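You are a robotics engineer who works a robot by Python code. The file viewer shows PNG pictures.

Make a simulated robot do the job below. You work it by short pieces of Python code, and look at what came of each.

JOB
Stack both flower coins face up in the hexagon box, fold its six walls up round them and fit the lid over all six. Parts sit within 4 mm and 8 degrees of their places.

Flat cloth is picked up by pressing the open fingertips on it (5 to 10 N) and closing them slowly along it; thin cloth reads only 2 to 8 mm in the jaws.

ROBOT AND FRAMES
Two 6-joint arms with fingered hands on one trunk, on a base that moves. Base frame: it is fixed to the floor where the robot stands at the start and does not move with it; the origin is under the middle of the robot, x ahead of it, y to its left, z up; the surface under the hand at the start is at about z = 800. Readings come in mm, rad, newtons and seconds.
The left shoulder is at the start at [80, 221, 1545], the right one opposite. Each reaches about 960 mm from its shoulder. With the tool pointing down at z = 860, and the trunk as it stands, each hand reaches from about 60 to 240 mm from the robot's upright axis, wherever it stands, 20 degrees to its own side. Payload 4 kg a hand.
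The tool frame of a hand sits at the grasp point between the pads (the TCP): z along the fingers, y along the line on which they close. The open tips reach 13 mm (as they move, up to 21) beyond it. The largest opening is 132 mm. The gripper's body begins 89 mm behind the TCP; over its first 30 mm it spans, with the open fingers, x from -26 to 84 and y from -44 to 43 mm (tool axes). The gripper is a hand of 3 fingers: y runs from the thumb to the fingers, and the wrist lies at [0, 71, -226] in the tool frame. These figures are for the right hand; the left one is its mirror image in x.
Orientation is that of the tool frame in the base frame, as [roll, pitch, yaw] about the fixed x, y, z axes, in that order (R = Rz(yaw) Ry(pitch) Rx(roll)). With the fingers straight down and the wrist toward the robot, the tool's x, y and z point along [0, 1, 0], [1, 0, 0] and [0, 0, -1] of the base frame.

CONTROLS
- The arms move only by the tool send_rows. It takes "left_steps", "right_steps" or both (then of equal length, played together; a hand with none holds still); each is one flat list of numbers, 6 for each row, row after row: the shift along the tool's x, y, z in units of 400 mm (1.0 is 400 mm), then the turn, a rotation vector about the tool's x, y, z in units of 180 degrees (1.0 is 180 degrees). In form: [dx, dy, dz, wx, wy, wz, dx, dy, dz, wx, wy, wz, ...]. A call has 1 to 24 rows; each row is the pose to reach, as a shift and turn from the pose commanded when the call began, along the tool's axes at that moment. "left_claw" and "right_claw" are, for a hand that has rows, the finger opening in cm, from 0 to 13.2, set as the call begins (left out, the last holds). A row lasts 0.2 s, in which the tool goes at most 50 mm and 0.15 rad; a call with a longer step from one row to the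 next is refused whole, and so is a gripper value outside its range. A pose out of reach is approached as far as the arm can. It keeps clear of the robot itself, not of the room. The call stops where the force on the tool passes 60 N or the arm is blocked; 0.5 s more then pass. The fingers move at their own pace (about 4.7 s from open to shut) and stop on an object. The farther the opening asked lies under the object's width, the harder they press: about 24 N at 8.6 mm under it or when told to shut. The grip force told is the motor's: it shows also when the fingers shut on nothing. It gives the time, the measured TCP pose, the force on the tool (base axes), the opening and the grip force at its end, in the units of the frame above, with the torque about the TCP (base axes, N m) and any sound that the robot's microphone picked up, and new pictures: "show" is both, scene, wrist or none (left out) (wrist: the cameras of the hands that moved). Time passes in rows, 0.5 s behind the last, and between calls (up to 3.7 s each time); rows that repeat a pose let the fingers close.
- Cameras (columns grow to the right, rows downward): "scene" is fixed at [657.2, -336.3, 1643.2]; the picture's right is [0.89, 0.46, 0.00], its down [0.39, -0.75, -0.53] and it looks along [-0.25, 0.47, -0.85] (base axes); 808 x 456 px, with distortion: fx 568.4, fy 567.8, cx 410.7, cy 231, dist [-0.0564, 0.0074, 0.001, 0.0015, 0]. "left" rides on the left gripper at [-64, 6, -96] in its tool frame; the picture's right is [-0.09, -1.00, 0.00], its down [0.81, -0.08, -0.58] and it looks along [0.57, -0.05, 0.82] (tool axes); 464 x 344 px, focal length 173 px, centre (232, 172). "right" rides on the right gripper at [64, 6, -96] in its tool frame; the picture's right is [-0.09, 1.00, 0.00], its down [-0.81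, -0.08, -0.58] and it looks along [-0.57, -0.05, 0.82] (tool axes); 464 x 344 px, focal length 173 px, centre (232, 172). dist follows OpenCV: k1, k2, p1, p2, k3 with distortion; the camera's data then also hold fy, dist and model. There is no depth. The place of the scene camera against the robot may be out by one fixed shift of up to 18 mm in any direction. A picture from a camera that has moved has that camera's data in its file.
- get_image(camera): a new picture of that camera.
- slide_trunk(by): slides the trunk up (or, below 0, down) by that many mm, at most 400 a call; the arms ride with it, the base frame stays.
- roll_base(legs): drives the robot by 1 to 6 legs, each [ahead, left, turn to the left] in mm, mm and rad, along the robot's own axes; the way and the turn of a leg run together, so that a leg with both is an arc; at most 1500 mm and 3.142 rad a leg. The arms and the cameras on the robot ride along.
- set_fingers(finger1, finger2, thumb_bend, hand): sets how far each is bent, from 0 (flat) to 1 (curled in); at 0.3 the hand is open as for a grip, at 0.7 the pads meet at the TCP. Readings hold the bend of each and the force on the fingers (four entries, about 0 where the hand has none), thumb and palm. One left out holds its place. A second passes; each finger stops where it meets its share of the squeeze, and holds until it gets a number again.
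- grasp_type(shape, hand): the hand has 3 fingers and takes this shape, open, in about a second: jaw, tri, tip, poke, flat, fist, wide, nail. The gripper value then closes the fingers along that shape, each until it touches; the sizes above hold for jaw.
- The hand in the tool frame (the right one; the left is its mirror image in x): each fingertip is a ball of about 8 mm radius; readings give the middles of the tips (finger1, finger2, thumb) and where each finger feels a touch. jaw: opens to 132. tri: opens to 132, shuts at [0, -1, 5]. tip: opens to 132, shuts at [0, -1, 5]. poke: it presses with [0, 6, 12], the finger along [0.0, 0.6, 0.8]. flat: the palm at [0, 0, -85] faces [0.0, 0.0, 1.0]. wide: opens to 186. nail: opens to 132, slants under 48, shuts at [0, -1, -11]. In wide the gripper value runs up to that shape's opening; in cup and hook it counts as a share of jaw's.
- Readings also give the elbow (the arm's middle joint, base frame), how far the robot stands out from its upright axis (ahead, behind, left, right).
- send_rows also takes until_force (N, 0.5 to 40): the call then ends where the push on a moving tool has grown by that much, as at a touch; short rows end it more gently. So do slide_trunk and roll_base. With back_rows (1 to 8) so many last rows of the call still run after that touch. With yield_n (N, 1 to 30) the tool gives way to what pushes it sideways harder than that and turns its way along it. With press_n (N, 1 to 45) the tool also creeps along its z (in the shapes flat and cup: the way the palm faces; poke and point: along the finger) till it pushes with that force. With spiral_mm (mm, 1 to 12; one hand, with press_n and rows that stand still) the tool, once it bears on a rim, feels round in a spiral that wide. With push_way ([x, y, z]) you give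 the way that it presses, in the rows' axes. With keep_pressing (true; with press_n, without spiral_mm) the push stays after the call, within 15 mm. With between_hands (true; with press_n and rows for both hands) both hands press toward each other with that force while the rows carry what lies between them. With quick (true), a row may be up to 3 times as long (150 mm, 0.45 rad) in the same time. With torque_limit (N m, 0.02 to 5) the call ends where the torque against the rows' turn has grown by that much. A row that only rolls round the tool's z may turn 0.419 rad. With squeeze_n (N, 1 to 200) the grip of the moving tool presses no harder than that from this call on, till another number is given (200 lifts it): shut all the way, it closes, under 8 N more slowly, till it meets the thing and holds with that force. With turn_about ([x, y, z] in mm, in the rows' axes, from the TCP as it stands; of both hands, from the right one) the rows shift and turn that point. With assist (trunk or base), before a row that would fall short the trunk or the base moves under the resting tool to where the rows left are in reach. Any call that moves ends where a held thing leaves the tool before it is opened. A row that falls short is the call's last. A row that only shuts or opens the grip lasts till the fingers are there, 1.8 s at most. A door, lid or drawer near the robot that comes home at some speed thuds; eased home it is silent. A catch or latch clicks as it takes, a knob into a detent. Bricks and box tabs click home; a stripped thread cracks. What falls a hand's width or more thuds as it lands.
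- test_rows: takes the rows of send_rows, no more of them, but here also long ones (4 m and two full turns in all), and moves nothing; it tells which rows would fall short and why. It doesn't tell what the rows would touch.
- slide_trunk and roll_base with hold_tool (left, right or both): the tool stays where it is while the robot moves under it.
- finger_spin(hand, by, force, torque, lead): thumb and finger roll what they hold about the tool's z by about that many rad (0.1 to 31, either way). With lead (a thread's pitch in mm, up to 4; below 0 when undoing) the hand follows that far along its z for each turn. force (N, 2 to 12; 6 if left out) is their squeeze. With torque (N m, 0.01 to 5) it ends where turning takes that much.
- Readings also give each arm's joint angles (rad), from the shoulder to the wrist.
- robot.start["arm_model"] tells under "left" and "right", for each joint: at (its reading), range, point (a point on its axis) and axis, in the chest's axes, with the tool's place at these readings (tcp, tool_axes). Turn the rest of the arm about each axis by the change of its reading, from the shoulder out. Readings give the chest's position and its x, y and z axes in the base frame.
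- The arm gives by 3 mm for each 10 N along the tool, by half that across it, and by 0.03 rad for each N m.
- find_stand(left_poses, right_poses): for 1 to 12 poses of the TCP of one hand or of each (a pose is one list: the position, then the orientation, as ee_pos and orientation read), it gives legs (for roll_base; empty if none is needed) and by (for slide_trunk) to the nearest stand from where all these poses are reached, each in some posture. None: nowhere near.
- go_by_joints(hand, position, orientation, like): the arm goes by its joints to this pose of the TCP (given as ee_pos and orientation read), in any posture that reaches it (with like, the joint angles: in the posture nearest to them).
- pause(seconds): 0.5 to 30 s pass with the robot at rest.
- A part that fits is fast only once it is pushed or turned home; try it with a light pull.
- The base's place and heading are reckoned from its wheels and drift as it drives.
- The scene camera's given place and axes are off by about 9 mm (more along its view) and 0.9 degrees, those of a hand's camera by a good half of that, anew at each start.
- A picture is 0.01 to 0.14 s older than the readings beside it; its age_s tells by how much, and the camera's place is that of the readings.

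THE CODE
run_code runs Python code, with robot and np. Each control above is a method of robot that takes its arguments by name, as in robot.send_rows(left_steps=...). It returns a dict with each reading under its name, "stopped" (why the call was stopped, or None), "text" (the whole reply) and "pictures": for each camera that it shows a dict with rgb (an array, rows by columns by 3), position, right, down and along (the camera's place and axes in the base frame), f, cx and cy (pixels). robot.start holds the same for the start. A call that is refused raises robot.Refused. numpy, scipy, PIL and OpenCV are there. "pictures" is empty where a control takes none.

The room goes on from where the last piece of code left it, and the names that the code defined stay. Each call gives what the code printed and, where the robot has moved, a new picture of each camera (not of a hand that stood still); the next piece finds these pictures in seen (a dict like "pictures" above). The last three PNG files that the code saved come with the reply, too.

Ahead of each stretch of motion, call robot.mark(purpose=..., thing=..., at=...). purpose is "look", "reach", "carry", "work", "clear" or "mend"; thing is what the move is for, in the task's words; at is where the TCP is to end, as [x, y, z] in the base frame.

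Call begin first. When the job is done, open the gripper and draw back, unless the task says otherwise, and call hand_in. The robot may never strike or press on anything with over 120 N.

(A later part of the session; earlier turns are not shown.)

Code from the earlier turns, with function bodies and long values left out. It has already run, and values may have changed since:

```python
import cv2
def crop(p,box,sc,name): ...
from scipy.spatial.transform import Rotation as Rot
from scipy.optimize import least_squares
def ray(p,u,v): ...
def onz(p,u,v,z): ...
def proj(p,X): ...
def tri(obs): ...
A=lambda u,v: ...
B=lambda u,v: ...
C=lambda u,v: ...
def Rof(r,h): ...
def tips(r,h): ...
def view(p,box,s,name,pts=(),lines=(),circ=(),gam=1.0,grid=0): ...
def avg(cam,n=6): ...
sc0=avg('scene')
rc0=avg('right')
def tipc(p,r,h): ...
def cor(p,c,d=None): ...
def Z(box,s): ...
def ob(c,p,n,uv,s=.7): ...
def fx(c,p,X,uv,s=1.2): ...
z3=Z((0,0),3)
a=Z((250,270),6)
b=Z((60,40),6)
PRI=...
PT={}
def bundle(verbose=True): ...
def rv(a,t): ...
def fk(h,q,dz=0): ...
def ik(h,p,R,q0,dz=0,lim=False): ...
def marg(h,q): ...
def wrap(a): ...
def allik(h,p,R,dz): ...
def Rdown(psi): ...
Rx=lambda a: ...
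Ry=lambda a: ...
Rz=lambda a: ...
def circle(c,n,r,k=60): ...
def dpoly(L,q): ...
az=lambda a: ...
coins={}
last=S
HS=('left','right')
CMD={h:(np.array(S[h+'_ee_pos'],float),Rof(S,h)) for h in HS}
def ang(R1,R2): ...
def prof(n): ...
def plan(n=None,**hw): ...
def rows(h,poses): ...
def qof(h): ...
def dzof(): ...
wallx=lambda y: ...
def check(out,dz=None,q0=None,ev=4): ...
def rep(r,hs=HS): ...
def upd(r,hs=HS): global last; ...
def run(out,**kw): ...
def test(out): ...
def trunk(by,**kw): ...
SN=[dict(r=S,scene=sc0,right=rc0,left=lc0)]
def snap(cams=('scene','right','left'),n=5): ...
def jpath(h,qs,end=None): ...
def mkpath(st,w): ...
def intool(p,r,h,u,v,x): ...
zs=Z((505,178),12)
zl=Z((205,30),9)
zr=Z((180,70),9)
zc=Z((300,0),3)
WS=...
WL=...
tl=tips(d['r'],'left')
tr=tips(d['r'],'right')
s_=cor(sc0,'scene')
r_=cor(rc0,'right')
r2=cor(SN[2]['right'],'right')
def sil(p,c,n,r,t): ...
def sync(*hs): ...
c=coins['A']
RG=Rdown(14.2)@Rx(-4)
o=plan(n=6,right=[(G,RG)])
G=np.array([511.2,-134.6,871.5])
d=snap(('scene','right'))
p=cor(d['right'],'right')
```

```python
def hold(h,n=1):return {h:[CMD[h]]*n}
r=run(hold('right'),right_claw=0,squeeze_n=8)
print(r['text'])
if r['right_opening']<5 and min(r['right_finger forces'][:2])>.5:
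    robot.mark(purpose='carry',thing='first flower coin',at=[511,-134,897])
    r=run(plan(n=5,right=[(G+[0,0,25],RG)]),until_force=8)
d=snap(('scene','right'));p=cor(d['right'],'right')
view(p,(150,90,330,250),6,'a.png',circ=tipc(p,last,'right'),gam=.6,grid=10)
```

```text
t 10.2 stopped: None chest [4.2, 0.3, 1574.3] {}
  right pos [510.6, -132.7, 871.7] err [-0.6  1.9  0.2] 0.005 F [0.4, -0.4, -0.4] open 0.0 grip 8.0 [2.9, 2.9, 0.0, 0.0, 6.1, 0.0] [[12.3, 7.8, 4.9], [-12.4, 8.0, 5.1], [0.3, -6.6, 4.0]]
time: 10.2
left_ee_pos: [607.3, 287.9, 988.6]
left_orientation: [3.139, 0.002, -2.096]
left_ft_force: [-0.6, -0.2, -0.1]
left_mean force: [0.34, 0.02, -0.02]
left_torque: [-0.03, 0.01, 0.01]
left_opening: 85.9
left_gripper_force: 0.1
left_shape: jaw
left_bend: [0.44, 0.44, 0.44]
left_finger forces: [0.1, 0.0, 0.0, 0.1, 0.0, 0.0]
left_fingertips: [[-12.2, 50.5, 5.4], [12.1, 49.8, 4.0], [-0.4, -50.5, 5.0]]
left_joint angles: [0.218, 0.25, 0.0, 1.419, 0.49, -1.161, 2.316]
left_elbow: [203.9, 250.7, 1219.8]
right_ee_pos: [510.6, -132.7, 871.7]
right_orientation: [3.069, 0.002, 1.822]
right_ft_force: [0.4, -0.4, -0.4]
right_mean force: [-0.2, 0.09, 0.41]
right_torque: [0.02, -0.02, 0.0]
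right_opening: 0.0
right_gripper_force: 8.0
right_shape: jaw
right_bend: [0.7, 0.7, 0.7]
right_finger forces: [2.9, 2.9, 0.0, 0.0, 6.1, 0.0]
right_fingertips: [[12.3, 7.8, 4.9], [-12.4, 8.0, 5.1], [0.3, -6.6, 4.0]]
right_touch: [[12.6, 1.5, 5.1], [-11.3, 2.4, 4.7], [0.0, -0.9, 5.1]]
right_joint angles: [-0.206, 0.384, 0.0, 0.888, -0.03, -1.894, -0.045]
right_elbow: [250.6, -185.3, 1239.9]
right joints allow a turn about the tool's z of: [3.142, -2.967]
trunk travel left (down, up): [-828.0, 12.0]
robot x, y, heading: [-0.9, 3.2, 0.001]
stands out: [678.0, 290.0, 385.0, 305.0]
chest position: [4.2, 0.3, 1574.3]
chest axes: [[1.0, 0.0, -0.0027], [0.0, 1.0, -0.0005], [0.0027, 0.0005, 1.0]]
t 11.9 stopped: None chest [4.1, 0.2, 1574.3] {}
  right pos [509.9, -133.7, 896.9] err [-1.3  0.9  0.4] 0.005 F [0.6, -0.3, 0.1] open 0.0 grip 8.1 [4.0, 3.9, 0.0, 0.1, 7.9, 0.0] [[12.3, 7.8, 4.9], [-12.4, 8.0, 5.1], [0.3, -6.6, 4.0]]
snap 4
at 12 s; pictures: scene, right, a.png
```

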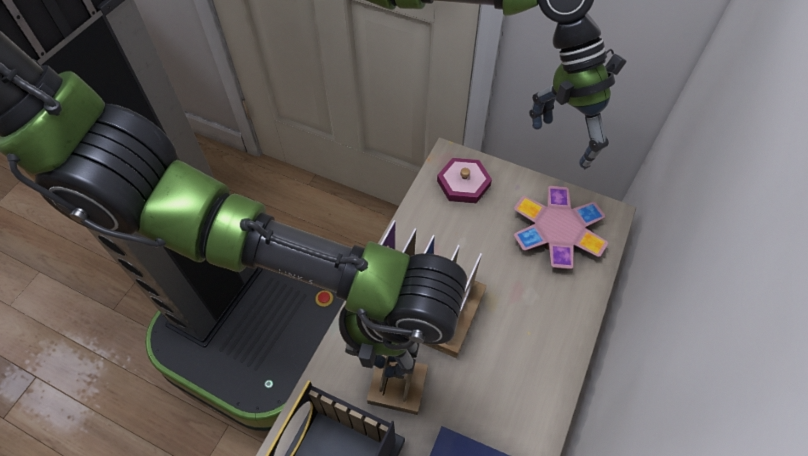

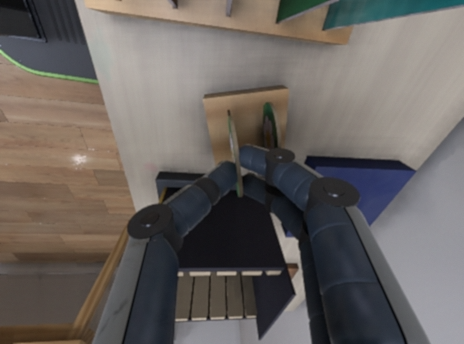

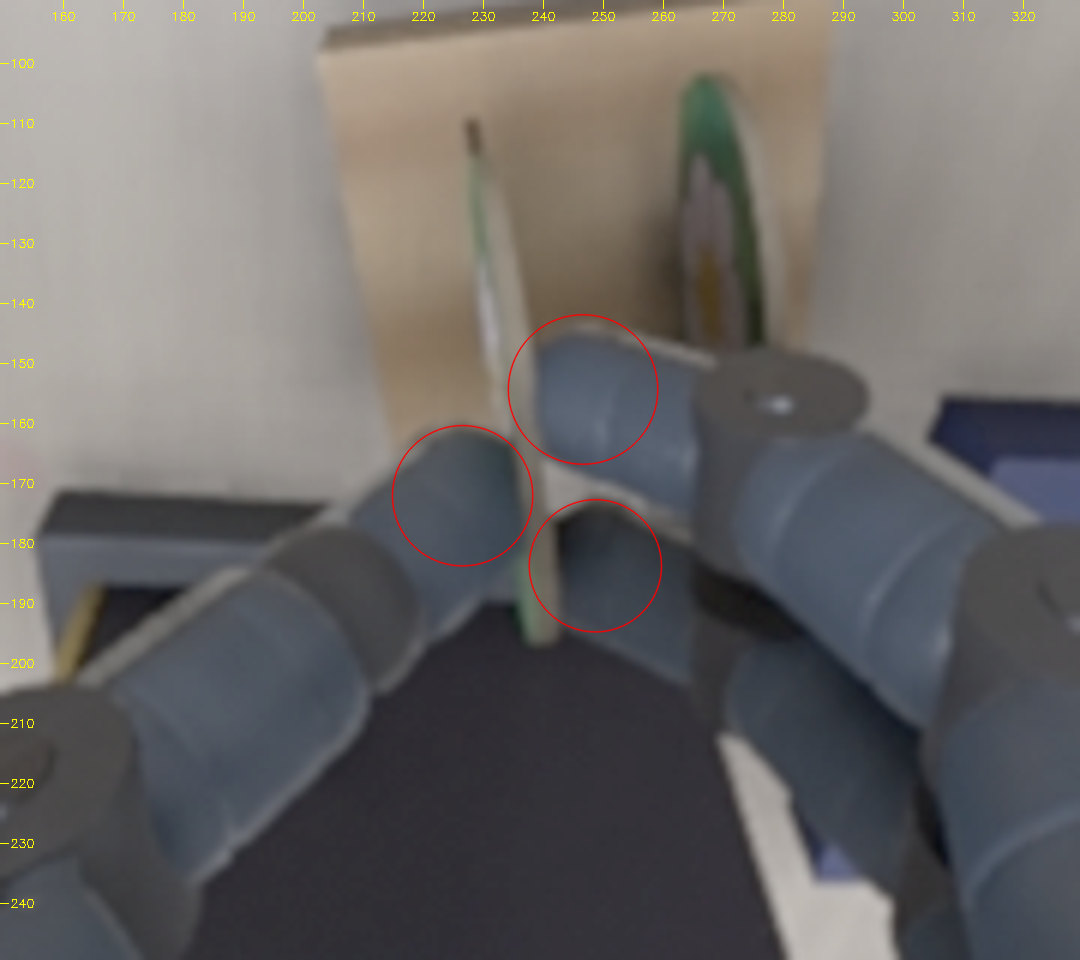

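```python
def hand_sph(h,op):
    s=1 if h=='right' else -1;y=op/2+8;L=[]
    yd=np.interp(op,[0,17,85,132,186],[26,34,59,69,85]);zd=np.interp(op,[0,17,85,132,186],[-9,-11,-19,-19,-30]);yk=np.interp(op,[0,85,186],[44,56,62]);zt=np.interp(op,[132,186],[5,-13])
    for x,sg in((12,1),(-12,1),(0,-1)):
        ch=np.array([[x,sg*y,zt],[x,sg*yd,zd],[x,sg*yk,-50],[x,sg*30,-95]])
        for i in range(3):
            for t in(0,.33,.66):L.append((*(ch[i]*(1-t)+ch[i+1]*t),[8,10,13][i]))
    L+=[(0,0,-115,45),(0,20,-160,45),(0,45,-195,45),(0,71,-226,62),(s*70,6,-103,18),(s*50,6,-115,15),(-s*50,6,-120,18)]
    return np.array(L)
BOXES={'plates':([415,-52,800],[575,76,930]),'rack':([395,-60,800],[592,90,826]),'nook':([438,-330,800],[570,-206,939]),'blue':([612,-290,800],[765,-150,850])}
def bdist(X,b):return np.linalg.norm(np.maximum(0,np.maximum(np.array(b[0])-X,X-np.array(b[1]))),axis=1)
def clear(out,ops,held={},extra={}):
    n=len(next(iter(out.values())));res={}
    def put(k,v,i):
        if k not in res or v<res[k][0]:res[k]=(round(float(v)),i)
    for i in range(n):
        W={}
        for h in HS:
            p,R=out[h][i] if h in out else CMD[h];s=hand_sph(h,ops[h]);W[h]=(p+s[:,:3]@R.T,s[:,3])
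            if h not in out:continue
            if h in held:s=np.vstack([s,held[h]])
            X=p+s[:,:3]@R.T
            for k,b_ in BOXES.items():put(h[0]+' '+k,(bdist(X,b_)-s[:,3]).min(),i)
            for k,Y in extra.items():put(h[0]+' '+k,(np.linalg.norm(X[:,None]-Y[None],axis=2).min(1)-s[:,3]).min(),i)
            put(h[0]+' wall',(wallx(X[:,1])-X[:,0]-s[:,3]).min(),i)
        put('hands',(np.linalg.norm(W['left'][0][:,None]-W['right'][0][None],axis=2)-W['left'][1][:,None]-W['right'][1][None]).min(),i)
    print({k:v for k,v in res.items() if v[0]<60})
cR=np.array([-1.5,-.3,28.7]);nR=np.array([0,1,.03]);nR/=np.linalg.norm(nR)
heldR=np.c_[circle(cR,nR,31.6,16),np.full(17,2)]
H=np.array([585,135,985.]);RH=Rdown(-100)@Rx(40);PH=H-RH@cR
def Lpose(c,n,RR,roll,back):
    z=n/np.linalg.norm(n);y=-RR[:,0];y=y-z*(y@z);y/=np.linalg.norm(y);R=np.stack([np.cross(y,z),y,z],1)@Rz(roll);return c-z*back,R
PL,RL=Lpose(H,RH@nR,RH,12,55);print(PL,RL)
print(allik('right',PH,RH,30),allik('right',PH,RH,0),allik('left',PL,RL,30),allik('left',H,RL,30),sep='\n')
cB=coins['B'];ringB=circle(cB[:3],az(cB[4]),31.6)
o=plan(right=[([508,-135,945],Rdown(5)@Rx(-19)),([525,-105,1008],Rdown(-42)@Rx(-26)),([560,10,1025],Rdown(-85)@Rx(5)),(PH,RH)],left=[(PL,RL)])
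check(o,ev=2);clear(o,dict(right=0,left=86),{'right':heldR},{'coinB':ringB});test(o)
```

```text
[ 592.129  175.43  1021.601] [[-0.318 -0.939 -0.13 ]
 [-0.605  0.306 -0.735]
 [ 0.73  -0.155 -0.665]]
[array([-0.292,  0.337,  1.048,  1.47 , -1.084,  1.452]), array([-0.292,  0.337,  1.048, -1.672,  1.084, -1.689])]
[array([-0.292,  0.313,  1.174,  1.417, -1.097,  1.566]), array([-0.292,  0.313,  1.174, -1.724,  1.097, -1.576])]
[array([ 0.29 ,  0.336,  1.131,  1.16 , -1.259,  2.524]), array([ 0.29 ,  0.336,  1.131, -1.982,  1.259, -0.618])]
[array([ 0.214,  0.312,  1.055,  1.196, -1.151,  2.457]), array([ 0.214,  0.312,  1.055, -1.946,  1.151, -0.685])]
right 0 [ 511. -135.  901.] [-0.2   0.34  1.04 -0.02 -1.99 -0.04] 
right 2 [ 508. -135.  931.] [-0.2   0.19  1.35  0.02 -2.    0.06] 
right 4 [ 509. -133.  963.] [-0.21  0.12  1.54  0.1  -1.99  0.32] 
right 6 [ 514. -125.  987.] [-0.25  0.12  1.6   0.17 -1.98  0.65] 
right 8 [ 522. -111. 1004.] [-0.3   0.15  1.62  0.22 -1.92  0.98] 
right 10 [ 530.  -93. 1013.] [-0.3   0.2   1.58  0.33 -1.88  1.24] 
right 12 [ 540.  -62. 1019.] [-0.28  0.27  1.5   0.51 -1.8   1.46] 
right 14 [ 551.  -22. 1024.] [-0.28  0.32  1.42  0.66 -1.67  1.66] 
right 16 [ 562.   17. 1025.] [-0.28  0.34  1.35  0.81 -1.5   1.8 ] 
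right 18 [ 572.   59. 1020.] [-0.26  0.33  1.27  1.06 -1.31  1.72] 
right 20 [ 580.  101. 1011.] [-0.28  0.33  1.13  1.34 -1.13  1.55] 
right 22 [ 583.  116. 1007.] [-0.29  0.34  1.05  1.47 -1.08  1.46] 
right rows 23 min margin 0.00 wall 125
left 0 [607. 287. 989.] [ 0.22  0.26  1.4   0.5  -1.16  2.32] 
left 2 [606. 279. 991.] [ 0.22  0.27  1.39  0.54 -1.18  2.34] 
left 4 [605. 268. 994.] [ 0.24  0.28  1.38  0.6  -1.2   2.36] 
left 6 [603. 257. 998.] [ 0.25  0.29  1.36  0.67 -1.22  2.39] 
left 8 [ 602.  246. 1001.] [ 0.26  0.3   1.34  0.73 -1.23  2.42] 
left 10 [ 600.  234. 1004.] [ 0.27  0.31  1.31  0.8  -1.25  2.44] 
left 12 [ 599.  223. 1008.] [ 0.27  0.31  1.28  0.87 -1.25  2.46] 
left 14 [ 597.  212. 1011.] [ 0.28  0.32  1.25  0.93 -1.26  2.48] 
left 16 [ 596.  201. 1014.] [ 0.29  0.32  1.22  1.   -1.26  2.5 ] 
left 18 [ 594.  189. 1017.] [ 0.29  0.33  1.18  1.07 -1.26  2.51] 
left 20 [ 593.  179. 1021.] [ 0.29  0.33  1.15  1.13 -1.26  2.53] 
left 22 [ 592.  175. 1022.] [ 0.29  0.33  1.14  1.16 -1.26  2.53] 
left rows 23 min margin 0.47 wall 91
{'r plates': (30, 13), 'r rack': (56, 0), 'r nook': (36, 3), 'r coinB': (21, 2), 'hands': (42, 22)}
every row is in reach
left fingertips at the last pose, as now bent (base frame): [[549.0, 196.0, 1003.0], [541.0, 181.0, 1021.0], [640.0, 158.0, 1028.0]]
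right fingertips at the last pose, as now bent (base frame): [[593.0, 112.0, 1000.0], [569.0, 116.0, 1000.0], [583.0, 125.0, 1010.0]]
at 12 s; pictures: scene
```

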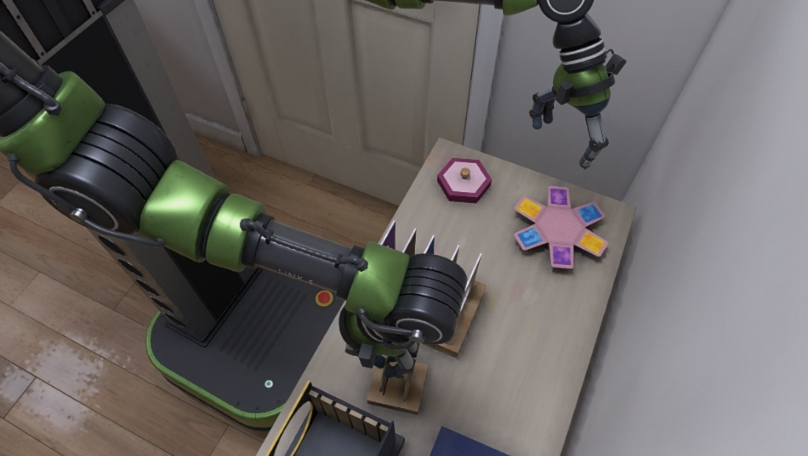

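```python
for roll in(-12,0,12):
    clear({'right':[(PH,RH)],'left':[Lpose(H,RH@nR,RH,roll,5)]},dict(right=0,left=60))
robot.mark(purpose='carry',thing='first flower coin',at=PH.round().tolist())
r=run(o)
d=snap();sync()
def coinR():return np.array(last['right_ee_pos'])+Rof(last,'right')@cR,Rof(last,'right')@nR
c,n=coinR()
def show3(d,c,n,rad=31.6,cams=('left','right','scene')):
    for cam,nm in zip(cams,'abc'):
        p=cor(d[cam],cam);u,v=proj(p,c)[0].astype(int);w=50 if cam=='scene' else 100
        view(p,(u-w,v-w*3//4,u+w,v+w*3//4),600/w,nm+'.png',circ=tipc(p,last,'right')+tipc(p,last,'left'),lines=[sil(p,c,n,rad,3)],gam=.7,grid=10);print(cam,(u-w,v-w*3//4),600/w)
show3(d,c,n)
```

```text
{'r plates': (59, 0), 'hands': (10, 0)}
{'r plates': (59, 0), 'hands': (15, 0)}
{'r plates': (59, 0), 'hands': (14, 0)}
t 17.1 stopped: None chest [4.4, 0.7, 1574.3] {}
  right pos [582.7, 116.9, 1008.5] err [-0.5  0.6  1.7] 0.011 F [0.5, -0.1, 0.0] open 0.0 grip 8.6 [4.1, 4.2, 0.0, 0.0, 8.1, 0.1] [[11.3, 7.4, 5.2], [-11.9, 7.1, 5.2], [0.3, -6.6, 4.0]]
  left pos [592.1, 177.4, 1022.3] err [-0.   2.   0.7] 0.004 F [0.0, 0.8, -0.5] open 85.9 grip 0.1 [0.0, 0.0, 0.0, 0.1, 0.0, 0.0] [[-12.2, 50.5, 5.4], [12.1, 49.8, 4.0], [-0.4, -50.5, 5.0]]
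snap 5
left (np.int64(128), np.int64(52)) 6.0
right (np.int64(137), np.int64(80)) 6.0
scene (np.int64(464), np.int64(168)) 12.0
at 17 s; pictures: scene, right, left, a.png, b.png, c.png
```

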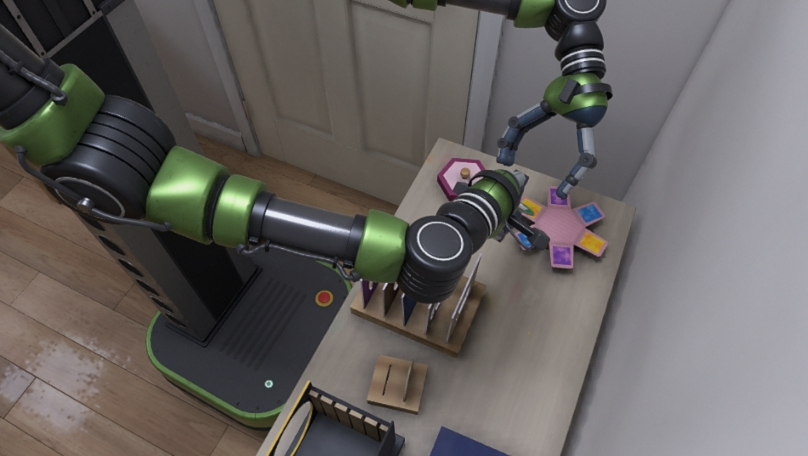

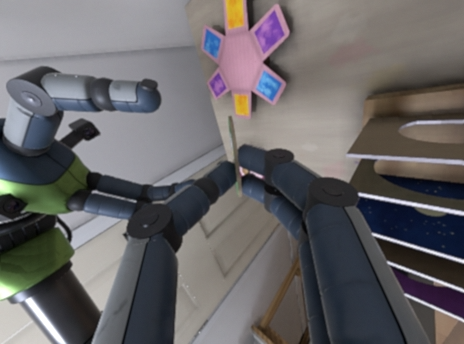

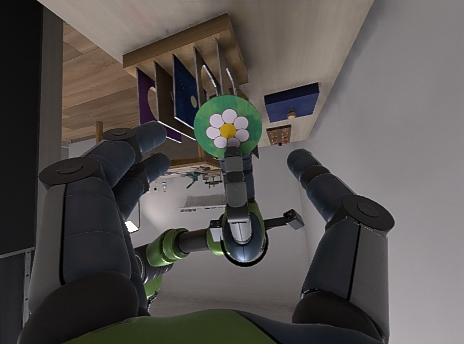

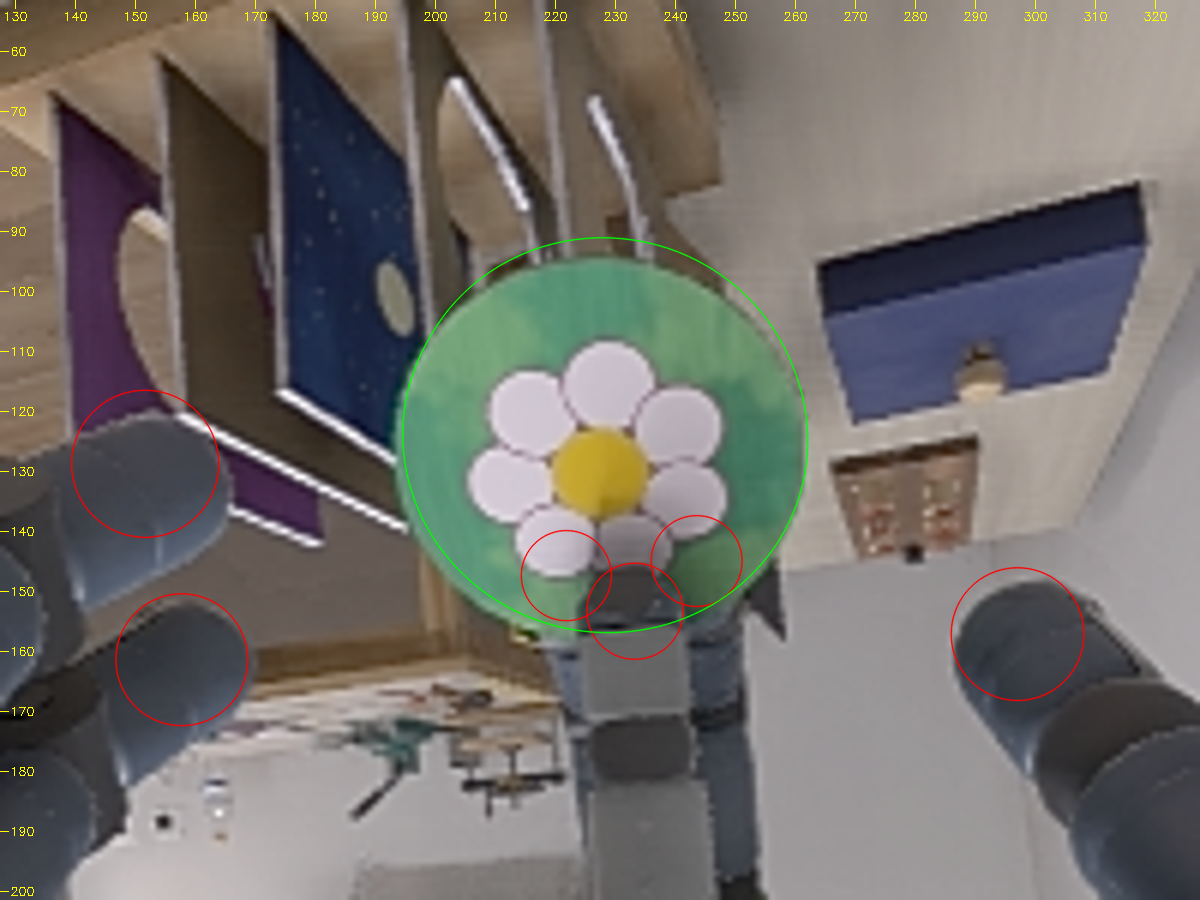

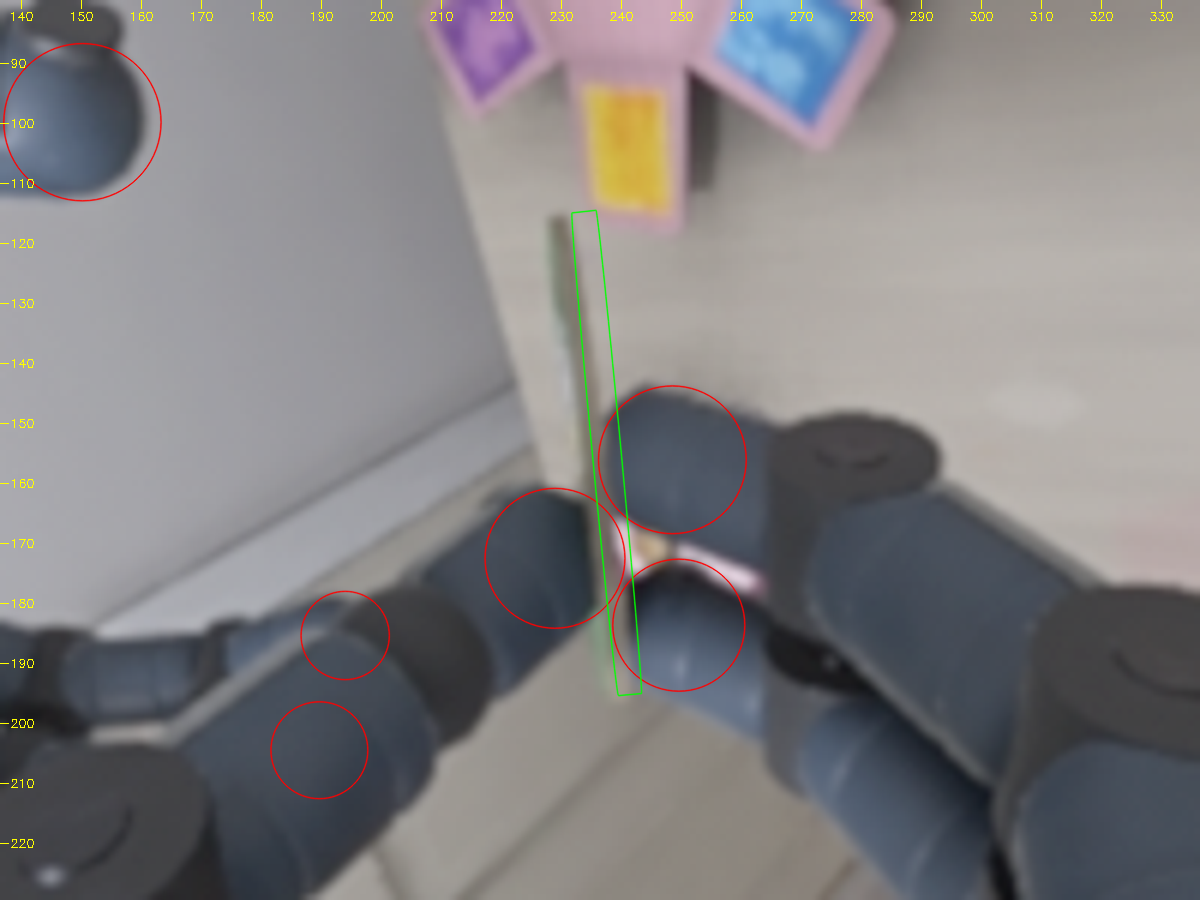

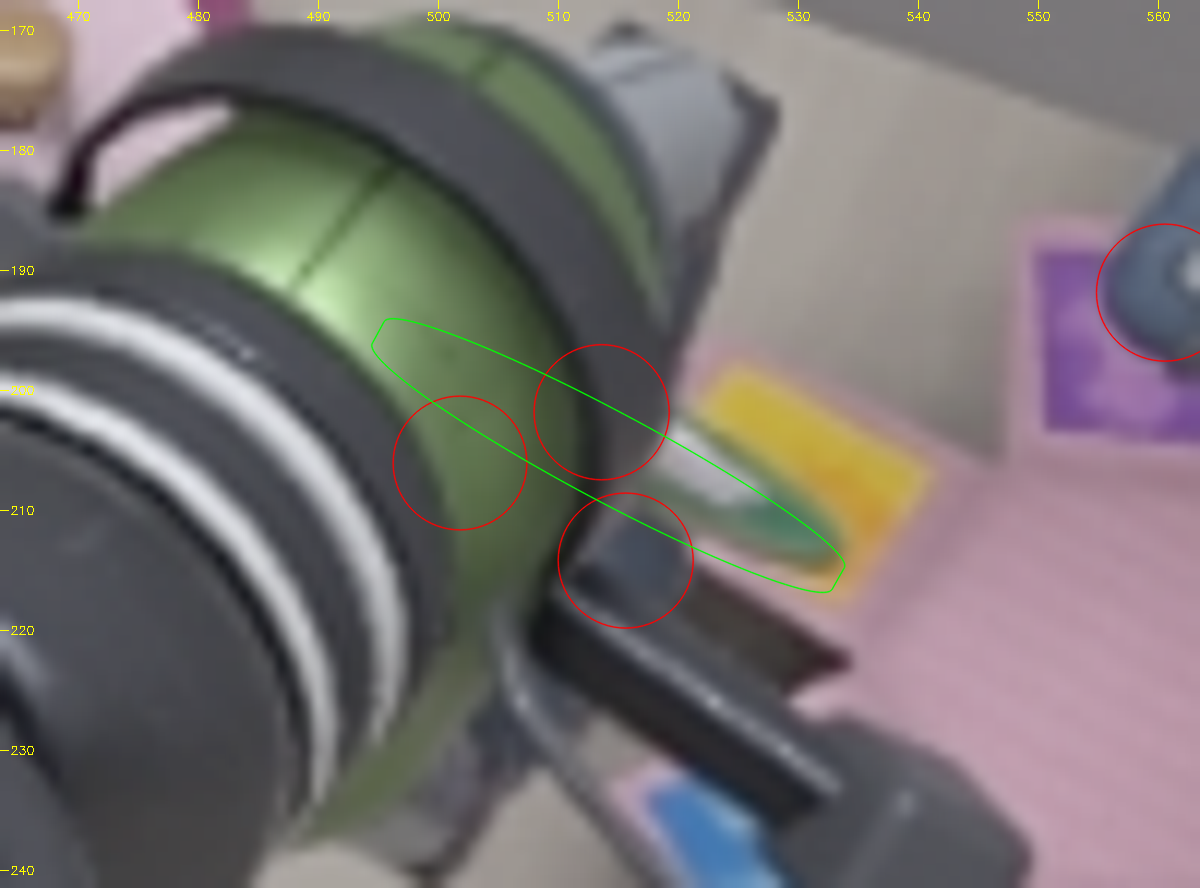

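```python
def camT(p):
    return np.array(p['position']),Rot.from_matrix(np.stack([p['right'],p['down'],p['along']],1)).as_matrix()
for h in HS:
    for s in SN:
        if h in s:
            pc,Rc=camT(s[h]);R=Rof(s['r'],h);print(h,R.T@(pc-s['r'][h+'_ee_pos']),np.degrees(Rot.from_matrix(R.T@Rc).as_rotvec()))
za=Z((128,52),6);zb=Z((137,80),6);zc2=Z((464,168),12)
def fitcoin(obs,c,n,rad=None,ctr=()):
    u=np.cross(n,[1,0,0]);u/=np.linalg.norm(u);v=np.cross(n,u)
    def un(x):m=n+x[3]*u/50+x[4]*v/50;return c+x[:3],m/np.linalg.norm(m),(rad or 31.6+x[5])
    def res(x):
        cc,m,rr=un(x);o=[]
        for p,pts,w in obs:
            L=sil(p,cc,m,rr,3);Lf=L.astype(np.float32);o+=[w*cv2.pointPolygonTest(Lf,(float(q[0]),float(q[1])),False)*dpoly(L,np.array(q)) for q in pts]
        for p,q in ctr:o+=list(proj(p,cc-1.5*m)[0]-q)
        return o+list(x/20)
    s=least_squares(res,np.full(6,.1),jac='3-point',diff_step=None);print(s.fun.round(1));return un(s.x)
pl,pr,ps=[cor(d[k],k) for k in('left','right','scene')]
c1,n1,rad=fitcoin([(pl,[za(*q) for q in[(600,256),(395,440),(807,440),(455,315),(750,315),(440,565),(765,560),(520,625)]],1),(pr,[zb(*q) for q in[(548,218),(572,217),(555,340),(598,400),(607,694),(634,694),(586,540),(617,540)]],1),(ps,[zc2(*q) for q in[(842,548),(740,455),(730,550)]],.5)],c,n,ctr=[(pl,za(600,473))])
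RR=Rof(last,'right');RLc=Rof(last,'left')
print(c1,n1,rad,'in R',RR.T@(c1-last['right_ee_pos']),RR.T@n1,'in L',RLc.T@(c1-last['left_ee_pos']),RLc.T@n1)
```

```text
left [-65.497   3.296 -96.118] [-26.598  29.167 -92.005]
left [-65.365   6.614 -97.357] [-26.403  29.11  -92.001]
left [-64.641   6.506 -95.954] [-26.443  29.236 -92.076]
left [-62.297   5.057 -96.264] [-26.432  29.216 -92.152]
right [ 63.599   5.76  -95.909] [-26.617 -29.067  91.949]
right [ 63.908   6.661 -95.239] [-26.384 -29.154  92.094]
right [ 64.983   6.812 -97.018] [-26.628 -29.159  91.998]
right [ 62.573   7.466 -96.939] [-26.532 -29.085  92.045]
right [ 62.554   6.696 -96.394] [-26.615 -29.04   92.042]
right [ 63.1     5.469 -96.674] [-26.406 -29.129  91.993]
[ 0.8 -0.6 -0.1  0.5 -0.1 -0.2  1.3  0.  -0.9 -0.5 -0.5 -0.2 -0.2  0.1  0.4 -0.3  0.2 -0.1 -0.3  0.3  0.1 -0.   0.   0.1 -0.  -0.1  0. ]
[583.858 136.297 989.091] [-0.089 -0.728 -0.68 ] 31.736515496960557 in R [-2.102 -2.236 27.292] [0.03  0.998 0.047] in L [ 3.218  0.219 53.384] [-0.028 -0.035  0.999]
at 17 s; pictures: none, as the robot has not moved
```

```python
def align(R,z):
    y=R[:,1]-z*(R[:,1]@z);y/=np.linalg.norm(y);return np.stack([np.cross(y,z),y,z],1)
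RLg=align(RLc,n1);PLg=c1+.5*n1-RLg@[0,1,5.3]
robot.mark(purpose='reach',thing='first flower coin',at=PLg.round().tolist())
r=run(plan(n=5,left=[(PLg,RLg)]))
d=snap();show3(d,c1,n1,rad)
```

```text
t 18.4 stopped: None chest [4.2, 0.4, 1574.3] {}
  left pos [584.1, 139.7, 993.2] err [-1.1  0.2  0.7] 0.007 F [-0.6, -1.4, 0.4] open 86.0 grip 0.0 [0.0, 0.0, 0.0, 0.0, 0.0, 0.1] [[-12.2, 50.5, 5.4], [12.1, 49.8, 4.0], [-0.4, -50.5, 5.0]]
snap 6
left (np.int64(127), np.int64(76)) 6.0
right (np.int64(135), np.int64(82)) 6.0
scene (np.int64(464), np.int64(166)) 12.0
at 18 s; pictures: scene, left, a.png, b.png, c.png
```

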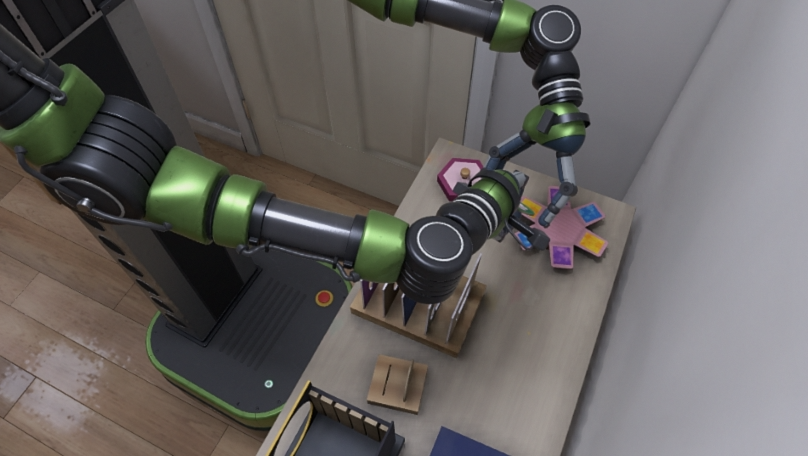

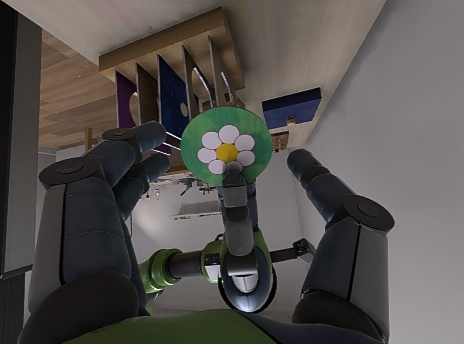

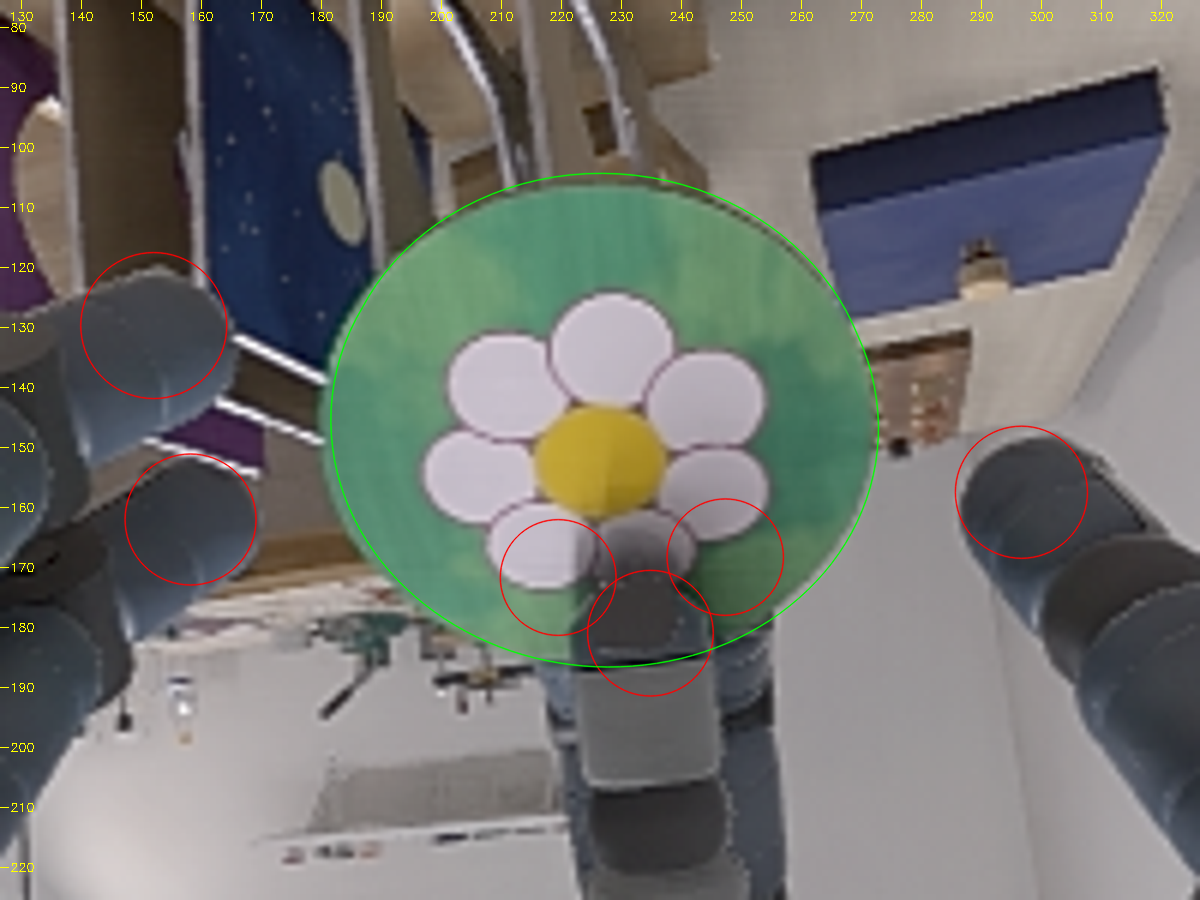

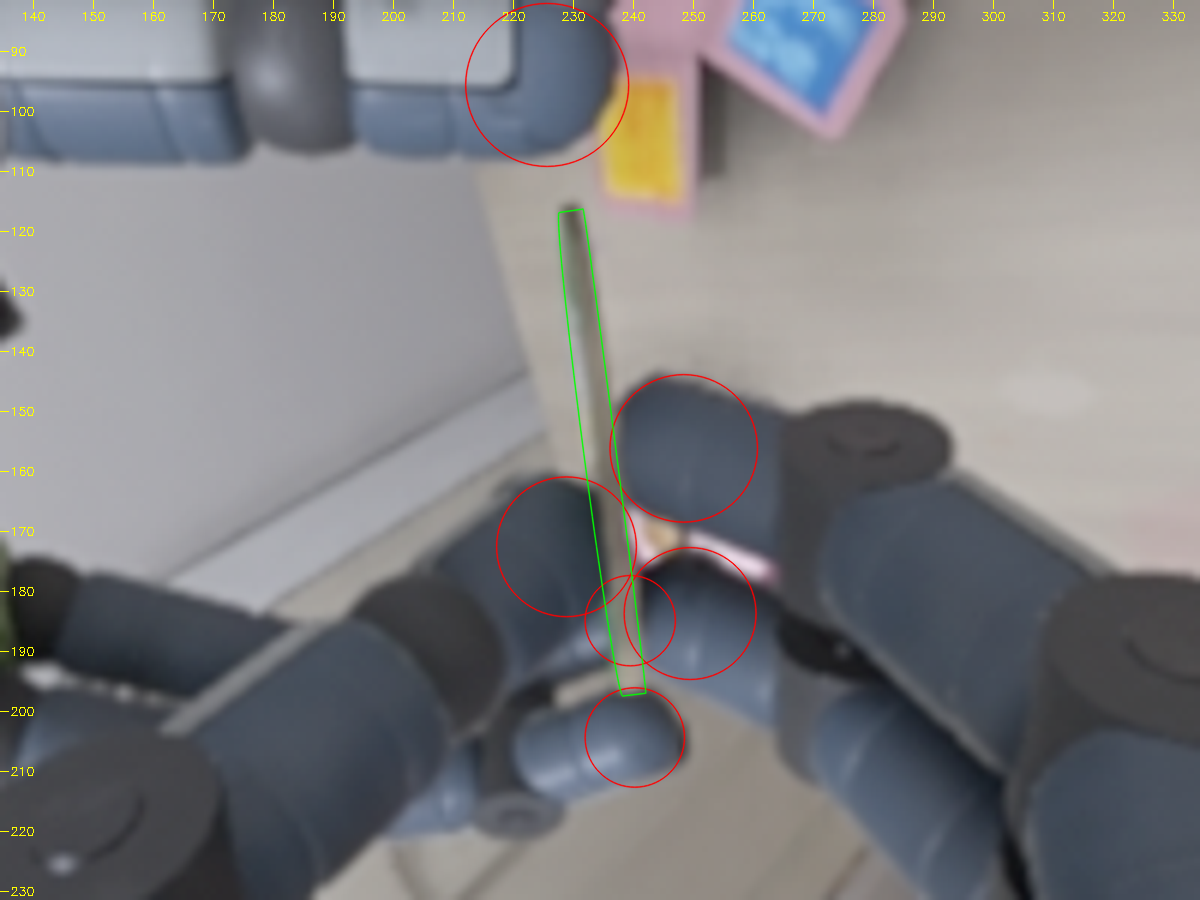

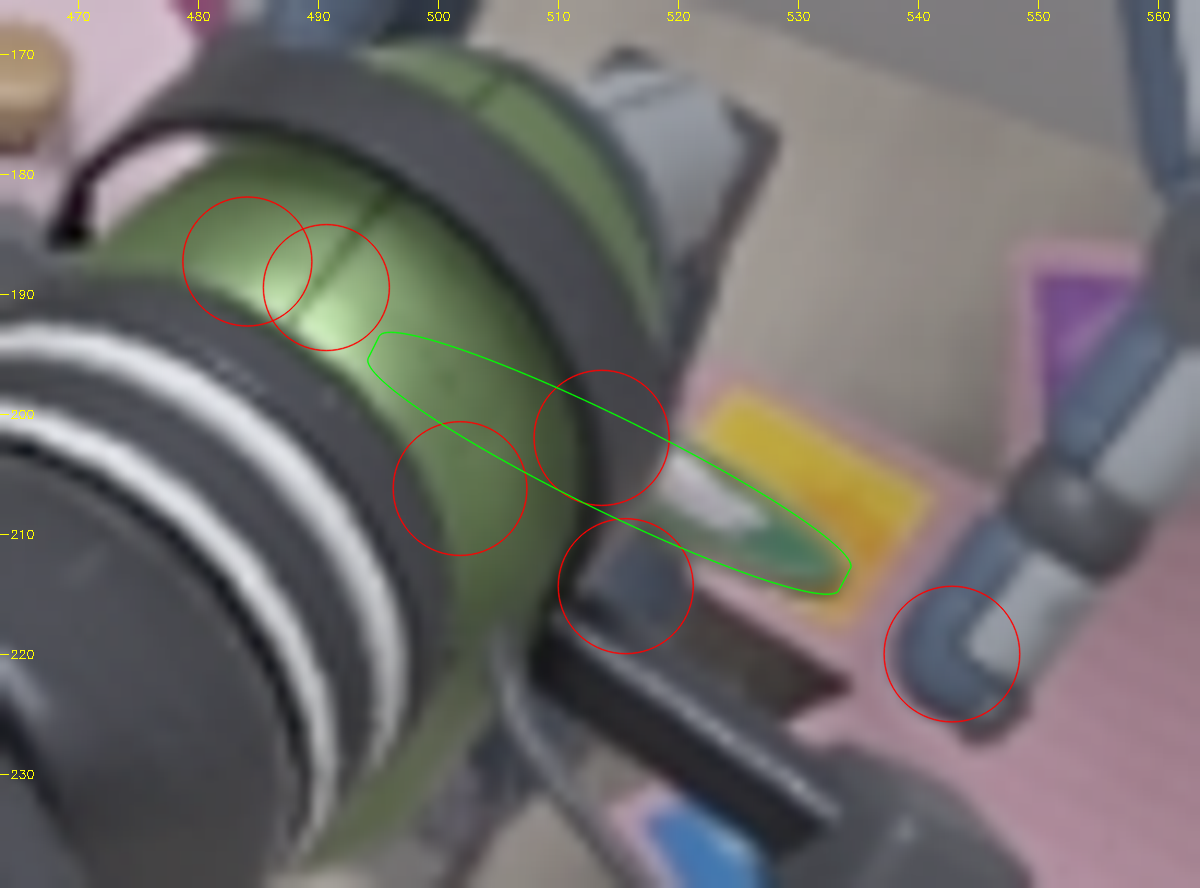

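```python
p0,R0=CMD['left'];r=run({'left':[(p0+R0@[0,0,.8],R0)]*6},left_claw=5.0,squeeze_n=6)
print(r.get('left_touch'),r.get('right_touch'),r['right_ft_force'],r['right_finger forces'])
d=snap();show3(d,c1,n1,rad,('left','right'))
```

```text
t 20.3 stopped: None chest [4.2, 0.5, 1574.3] {}
  left pos [586.0, 138.9, 993.1] err [ 0.8 -0.   1.1] 0.007 F [-2.2, 0.5, 0.0] open 56.9 grip 6.0 [3.1, 3.3, 0.0, 0.0, 5.4, 0.1] [[-11.1, 37.4, 5.3], [11.2, 37.5, 5.5], [-0.3, -37.1, 4.5]]
[[-8.9, 32.4, 2.3], [8.8, 31.3, 4.2], [0.1, -30.6, 4.0]] [[12.2, 1.0, 4.3], [-12.2, 0.9, 3.3], [0.4, -0.9, 5.1]] [0.9, 0.6, 0.5] [4.2, 3.9, 0.0, 0.0, 8.3, 0.0]
snap 7
left (np.int64(126), np.int64(78)) 6.0
right (np.int64(135), np.int64(82)) 6.0
at 20 s; pictures: scene, left, a.png, b.png
```

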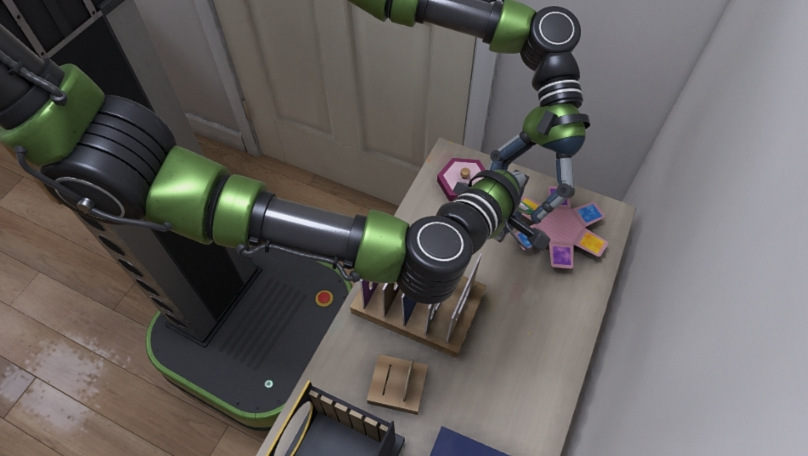

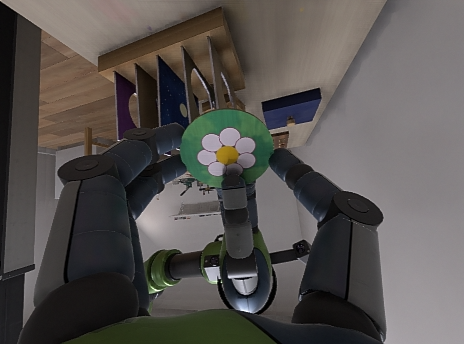

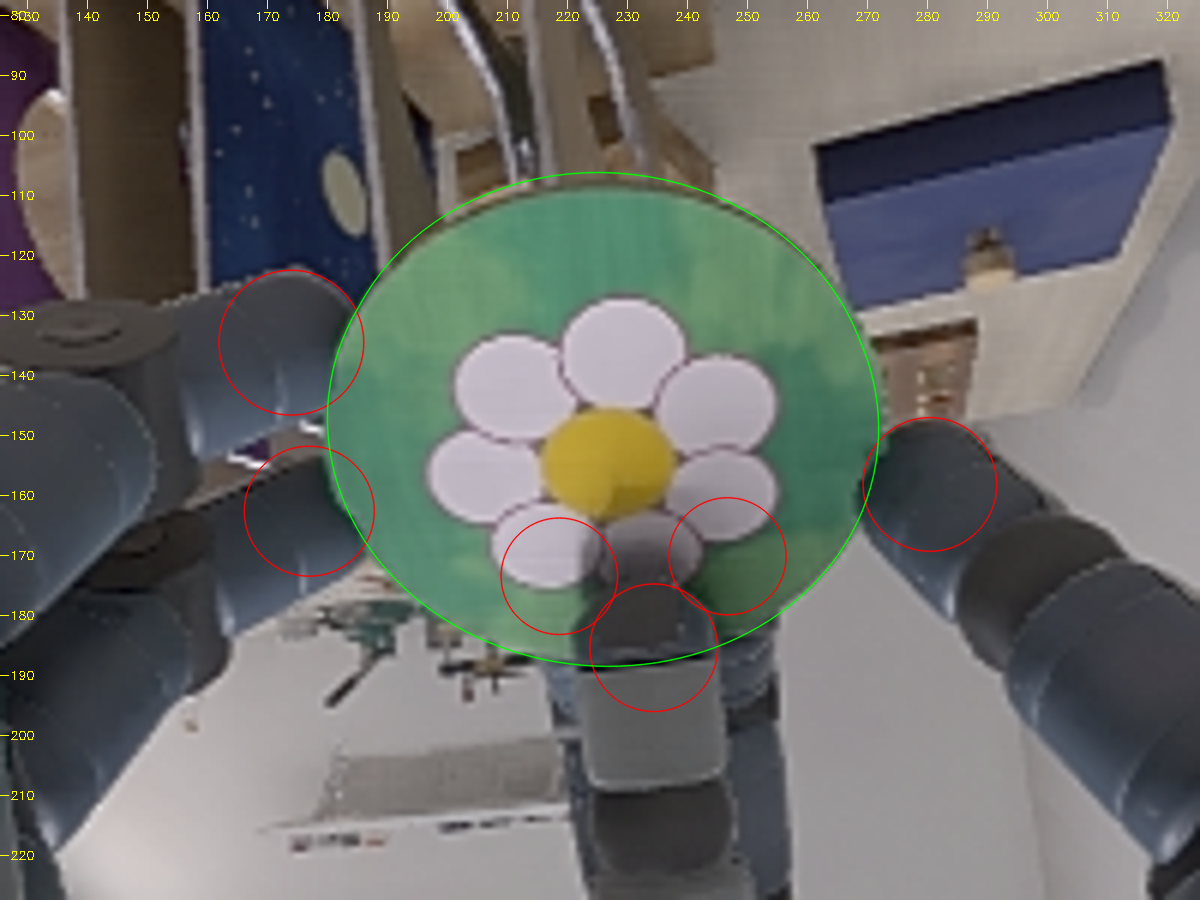

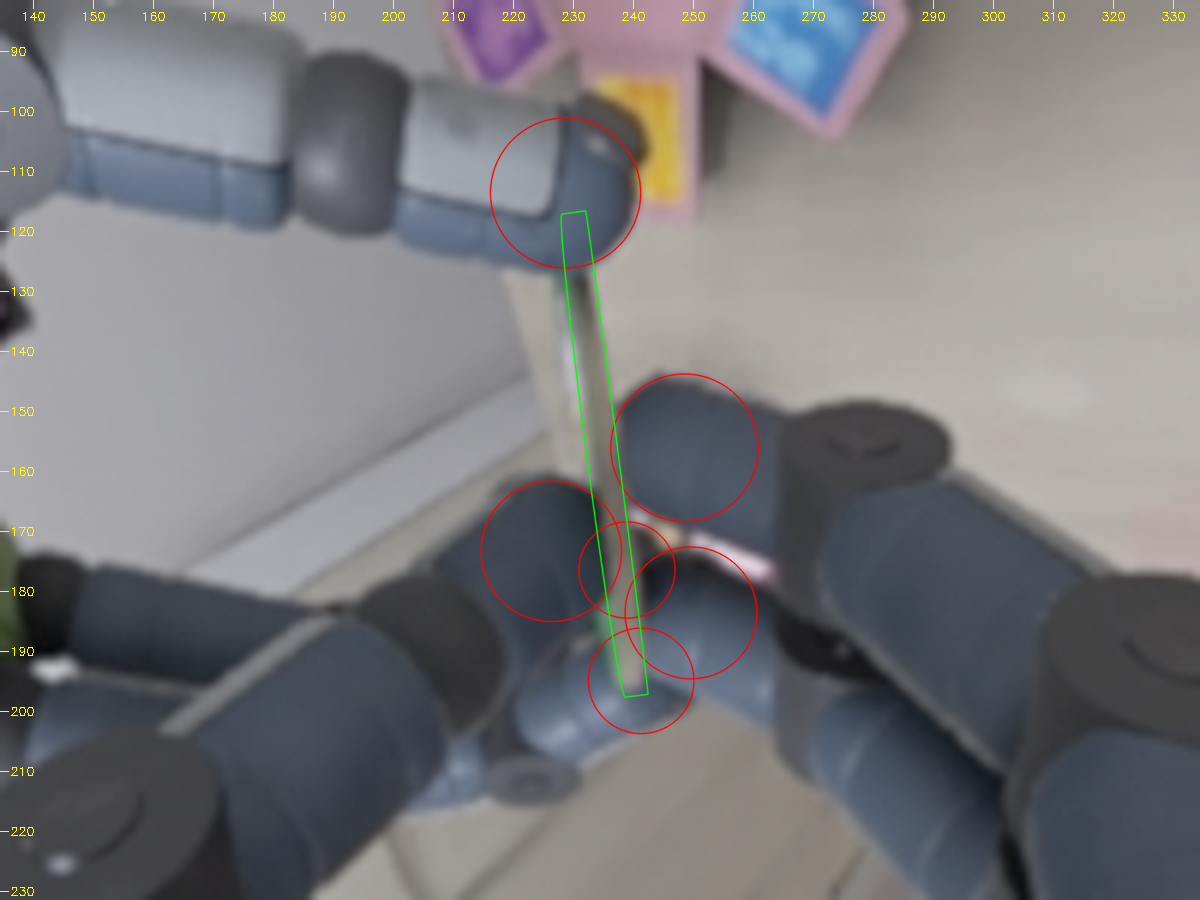

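```python
robot.mark(purpose='clear',thing='first flower coin',at=CMD['right'][0].round().tolist())
r=run(hold('right'),right_claw=1.8);rep(r,('left',));print(r.get('left_touch'))
HR=CMD['right'];HL=CMD['left']
BC=np.mean([PT[f'w{w}i{s}'] for w in range(6) for s in '+-'],0);print(BC)
p0,R0=CMD['right'];pl0,Rl0=CMD['left']
RB=Rdown(158);PB=np.array([BC[0],BC[1],895])-RB@[0,1.2,0]
WR=[(p0+R0@[0,0,-35],R0),([565,10,1022],Rdown(-80)@Rx(5)),([545,-100,995],Rdown(-35)@Rx(-24)),([543,-126,945],Rdown(14.2)@Rx(-18))]
o=plan(right=WR,left=[(pl0+[8,18,-12],Rl0),([640,225,935],Rdown(158)@Ry(0)),(PB,RB)])
check(o,ev=3);heldL=np.c_[circle([0,1,4],[0,0,1],31.7,16),np.full(17,2)];clear(o,dict(right=18,left=57),{'left':heldL},{'coinB':ringB});test(o)
```

```text
t 21.5 stopped: stopped in row 1 (left hand): the held thing left the tool; the commanded pose is now the measured one chest [4.2, 0.4, 1574.3] {'heard': 'thud'}
  right pos [583.2, 116.8, 1008.7] err [ 0.5 -0.1  0.2] 0.007 F [-0.8, 0.5, -0.3] open 16.7 grip 0.1 [0.0, 0.0, 0.0, 0.0, 0.0, 0.0] [[12.5, 17.4, 4.1], [-12.3, 17.3, 5.1], [-0.4, -17.8, 3.4]]
  resync right
t 21.5 stopped: stopped in row 1 (left hand): the held thing left the tool; the commanded pose is now the measured one chest [4.2, 0.4, 1574.3] {'heard': 'thud'}
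  left pos [585.7, 138.8, 993.4] err [ 0.5 -0.1  1.4] 0.007 F [0.5, -1.0, 0.7] open 49.7 grip 0.0 [0.0, 0.0, 0.0, 0.0, 0.0, 0.0] [[-12.3, 32.1, 4.8], [11.5, 32.7, 5.2], [-0.8, -34.0, 4.1]]
None
[653.062 248.568 827.579]
right 0 [ 582.  112. 1016.] [-0.28  0.32  1.1   1.45 -1.1   1.49] 
right 3 [ 574.   62. 1033.] [-0.23  0.31  1.28  1.18 -1.3   1.67] 
right 6 [ 566.   17. 1023.] [-0.27  0.38  1.3   0.83 -1.54  1.72] 
right 9 [ 556.  -38. 1013.] [-0.27  0.34  1.37  0.6  -1.76  1.46] 
right 12 [ 547.  -89. 1001.] [-0.28  0.26  1.47  0.34 -1.88  1.1 ] 
right 15 [ 544. -111.  984.] [-0.26  0.22  1.48  0.18 -1.94  0.67] 
right 18 [ 543. -124.  959.] [-0.21  0.23  1.39  0.06 -1.97  0.18] 
right 21 [ 543. -126.  945.] [-0.2   0.25  1.32 -0.02 -1.95 -0.05] 
right rows 22 min margin 0.03 wall 126
left 0 [586. 141. 990.] [ 0.22  0.28  1.13  1.19 -1.14  2.47] 
left 3 [598. 166. 974.] [ 0.25  0.33  1.04  1.15 -1.13  2.4 ] 
left 6 [609. 182. 965.] [ 0.22  0.33  1.09  1.   -1.08  2.42] 
left 9 [617. 193. 959.] [ 0.18  0.32  1.15  0.83 -1.03  2.45] 
left 12 [624. 203. 953.] [ 0.13  0.31  1.18  0.65 -0.98  2.49] 
left 15 [633. 215. 944.] [ 0.09  0.32  1.18  0.48 -0.91  2.53] 
left 18 [646. 234. 921.] [ 0.08  0.37  1.04  0.41 -0.81  2.49] 
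left 21 [654. 248. 895.] [ 0.1   0.43  0.86  0.48 -0.72  2.38] 
left rows 22 min margin 0.47 wall 40
{'l wall': (56, 21), 'r plates': (52, 21), 'r coinB': (53, 21), 'hands': (24, 0)}
every row is in reach
left fingertips at the last pose, as now bent (base frame): [[628.0, 271.0, 891.0], [619.0, 249.0, 891.0], [685.0, 235.0, 891.0]]
right fingertips at the last pose, as now bent (base frame): [[556.0, -110.0, 946.0], [562.0, -133.0, 946.0], [527.0, -130.0, 936.0]]
at 22 s; pictures: scene, right, left
```

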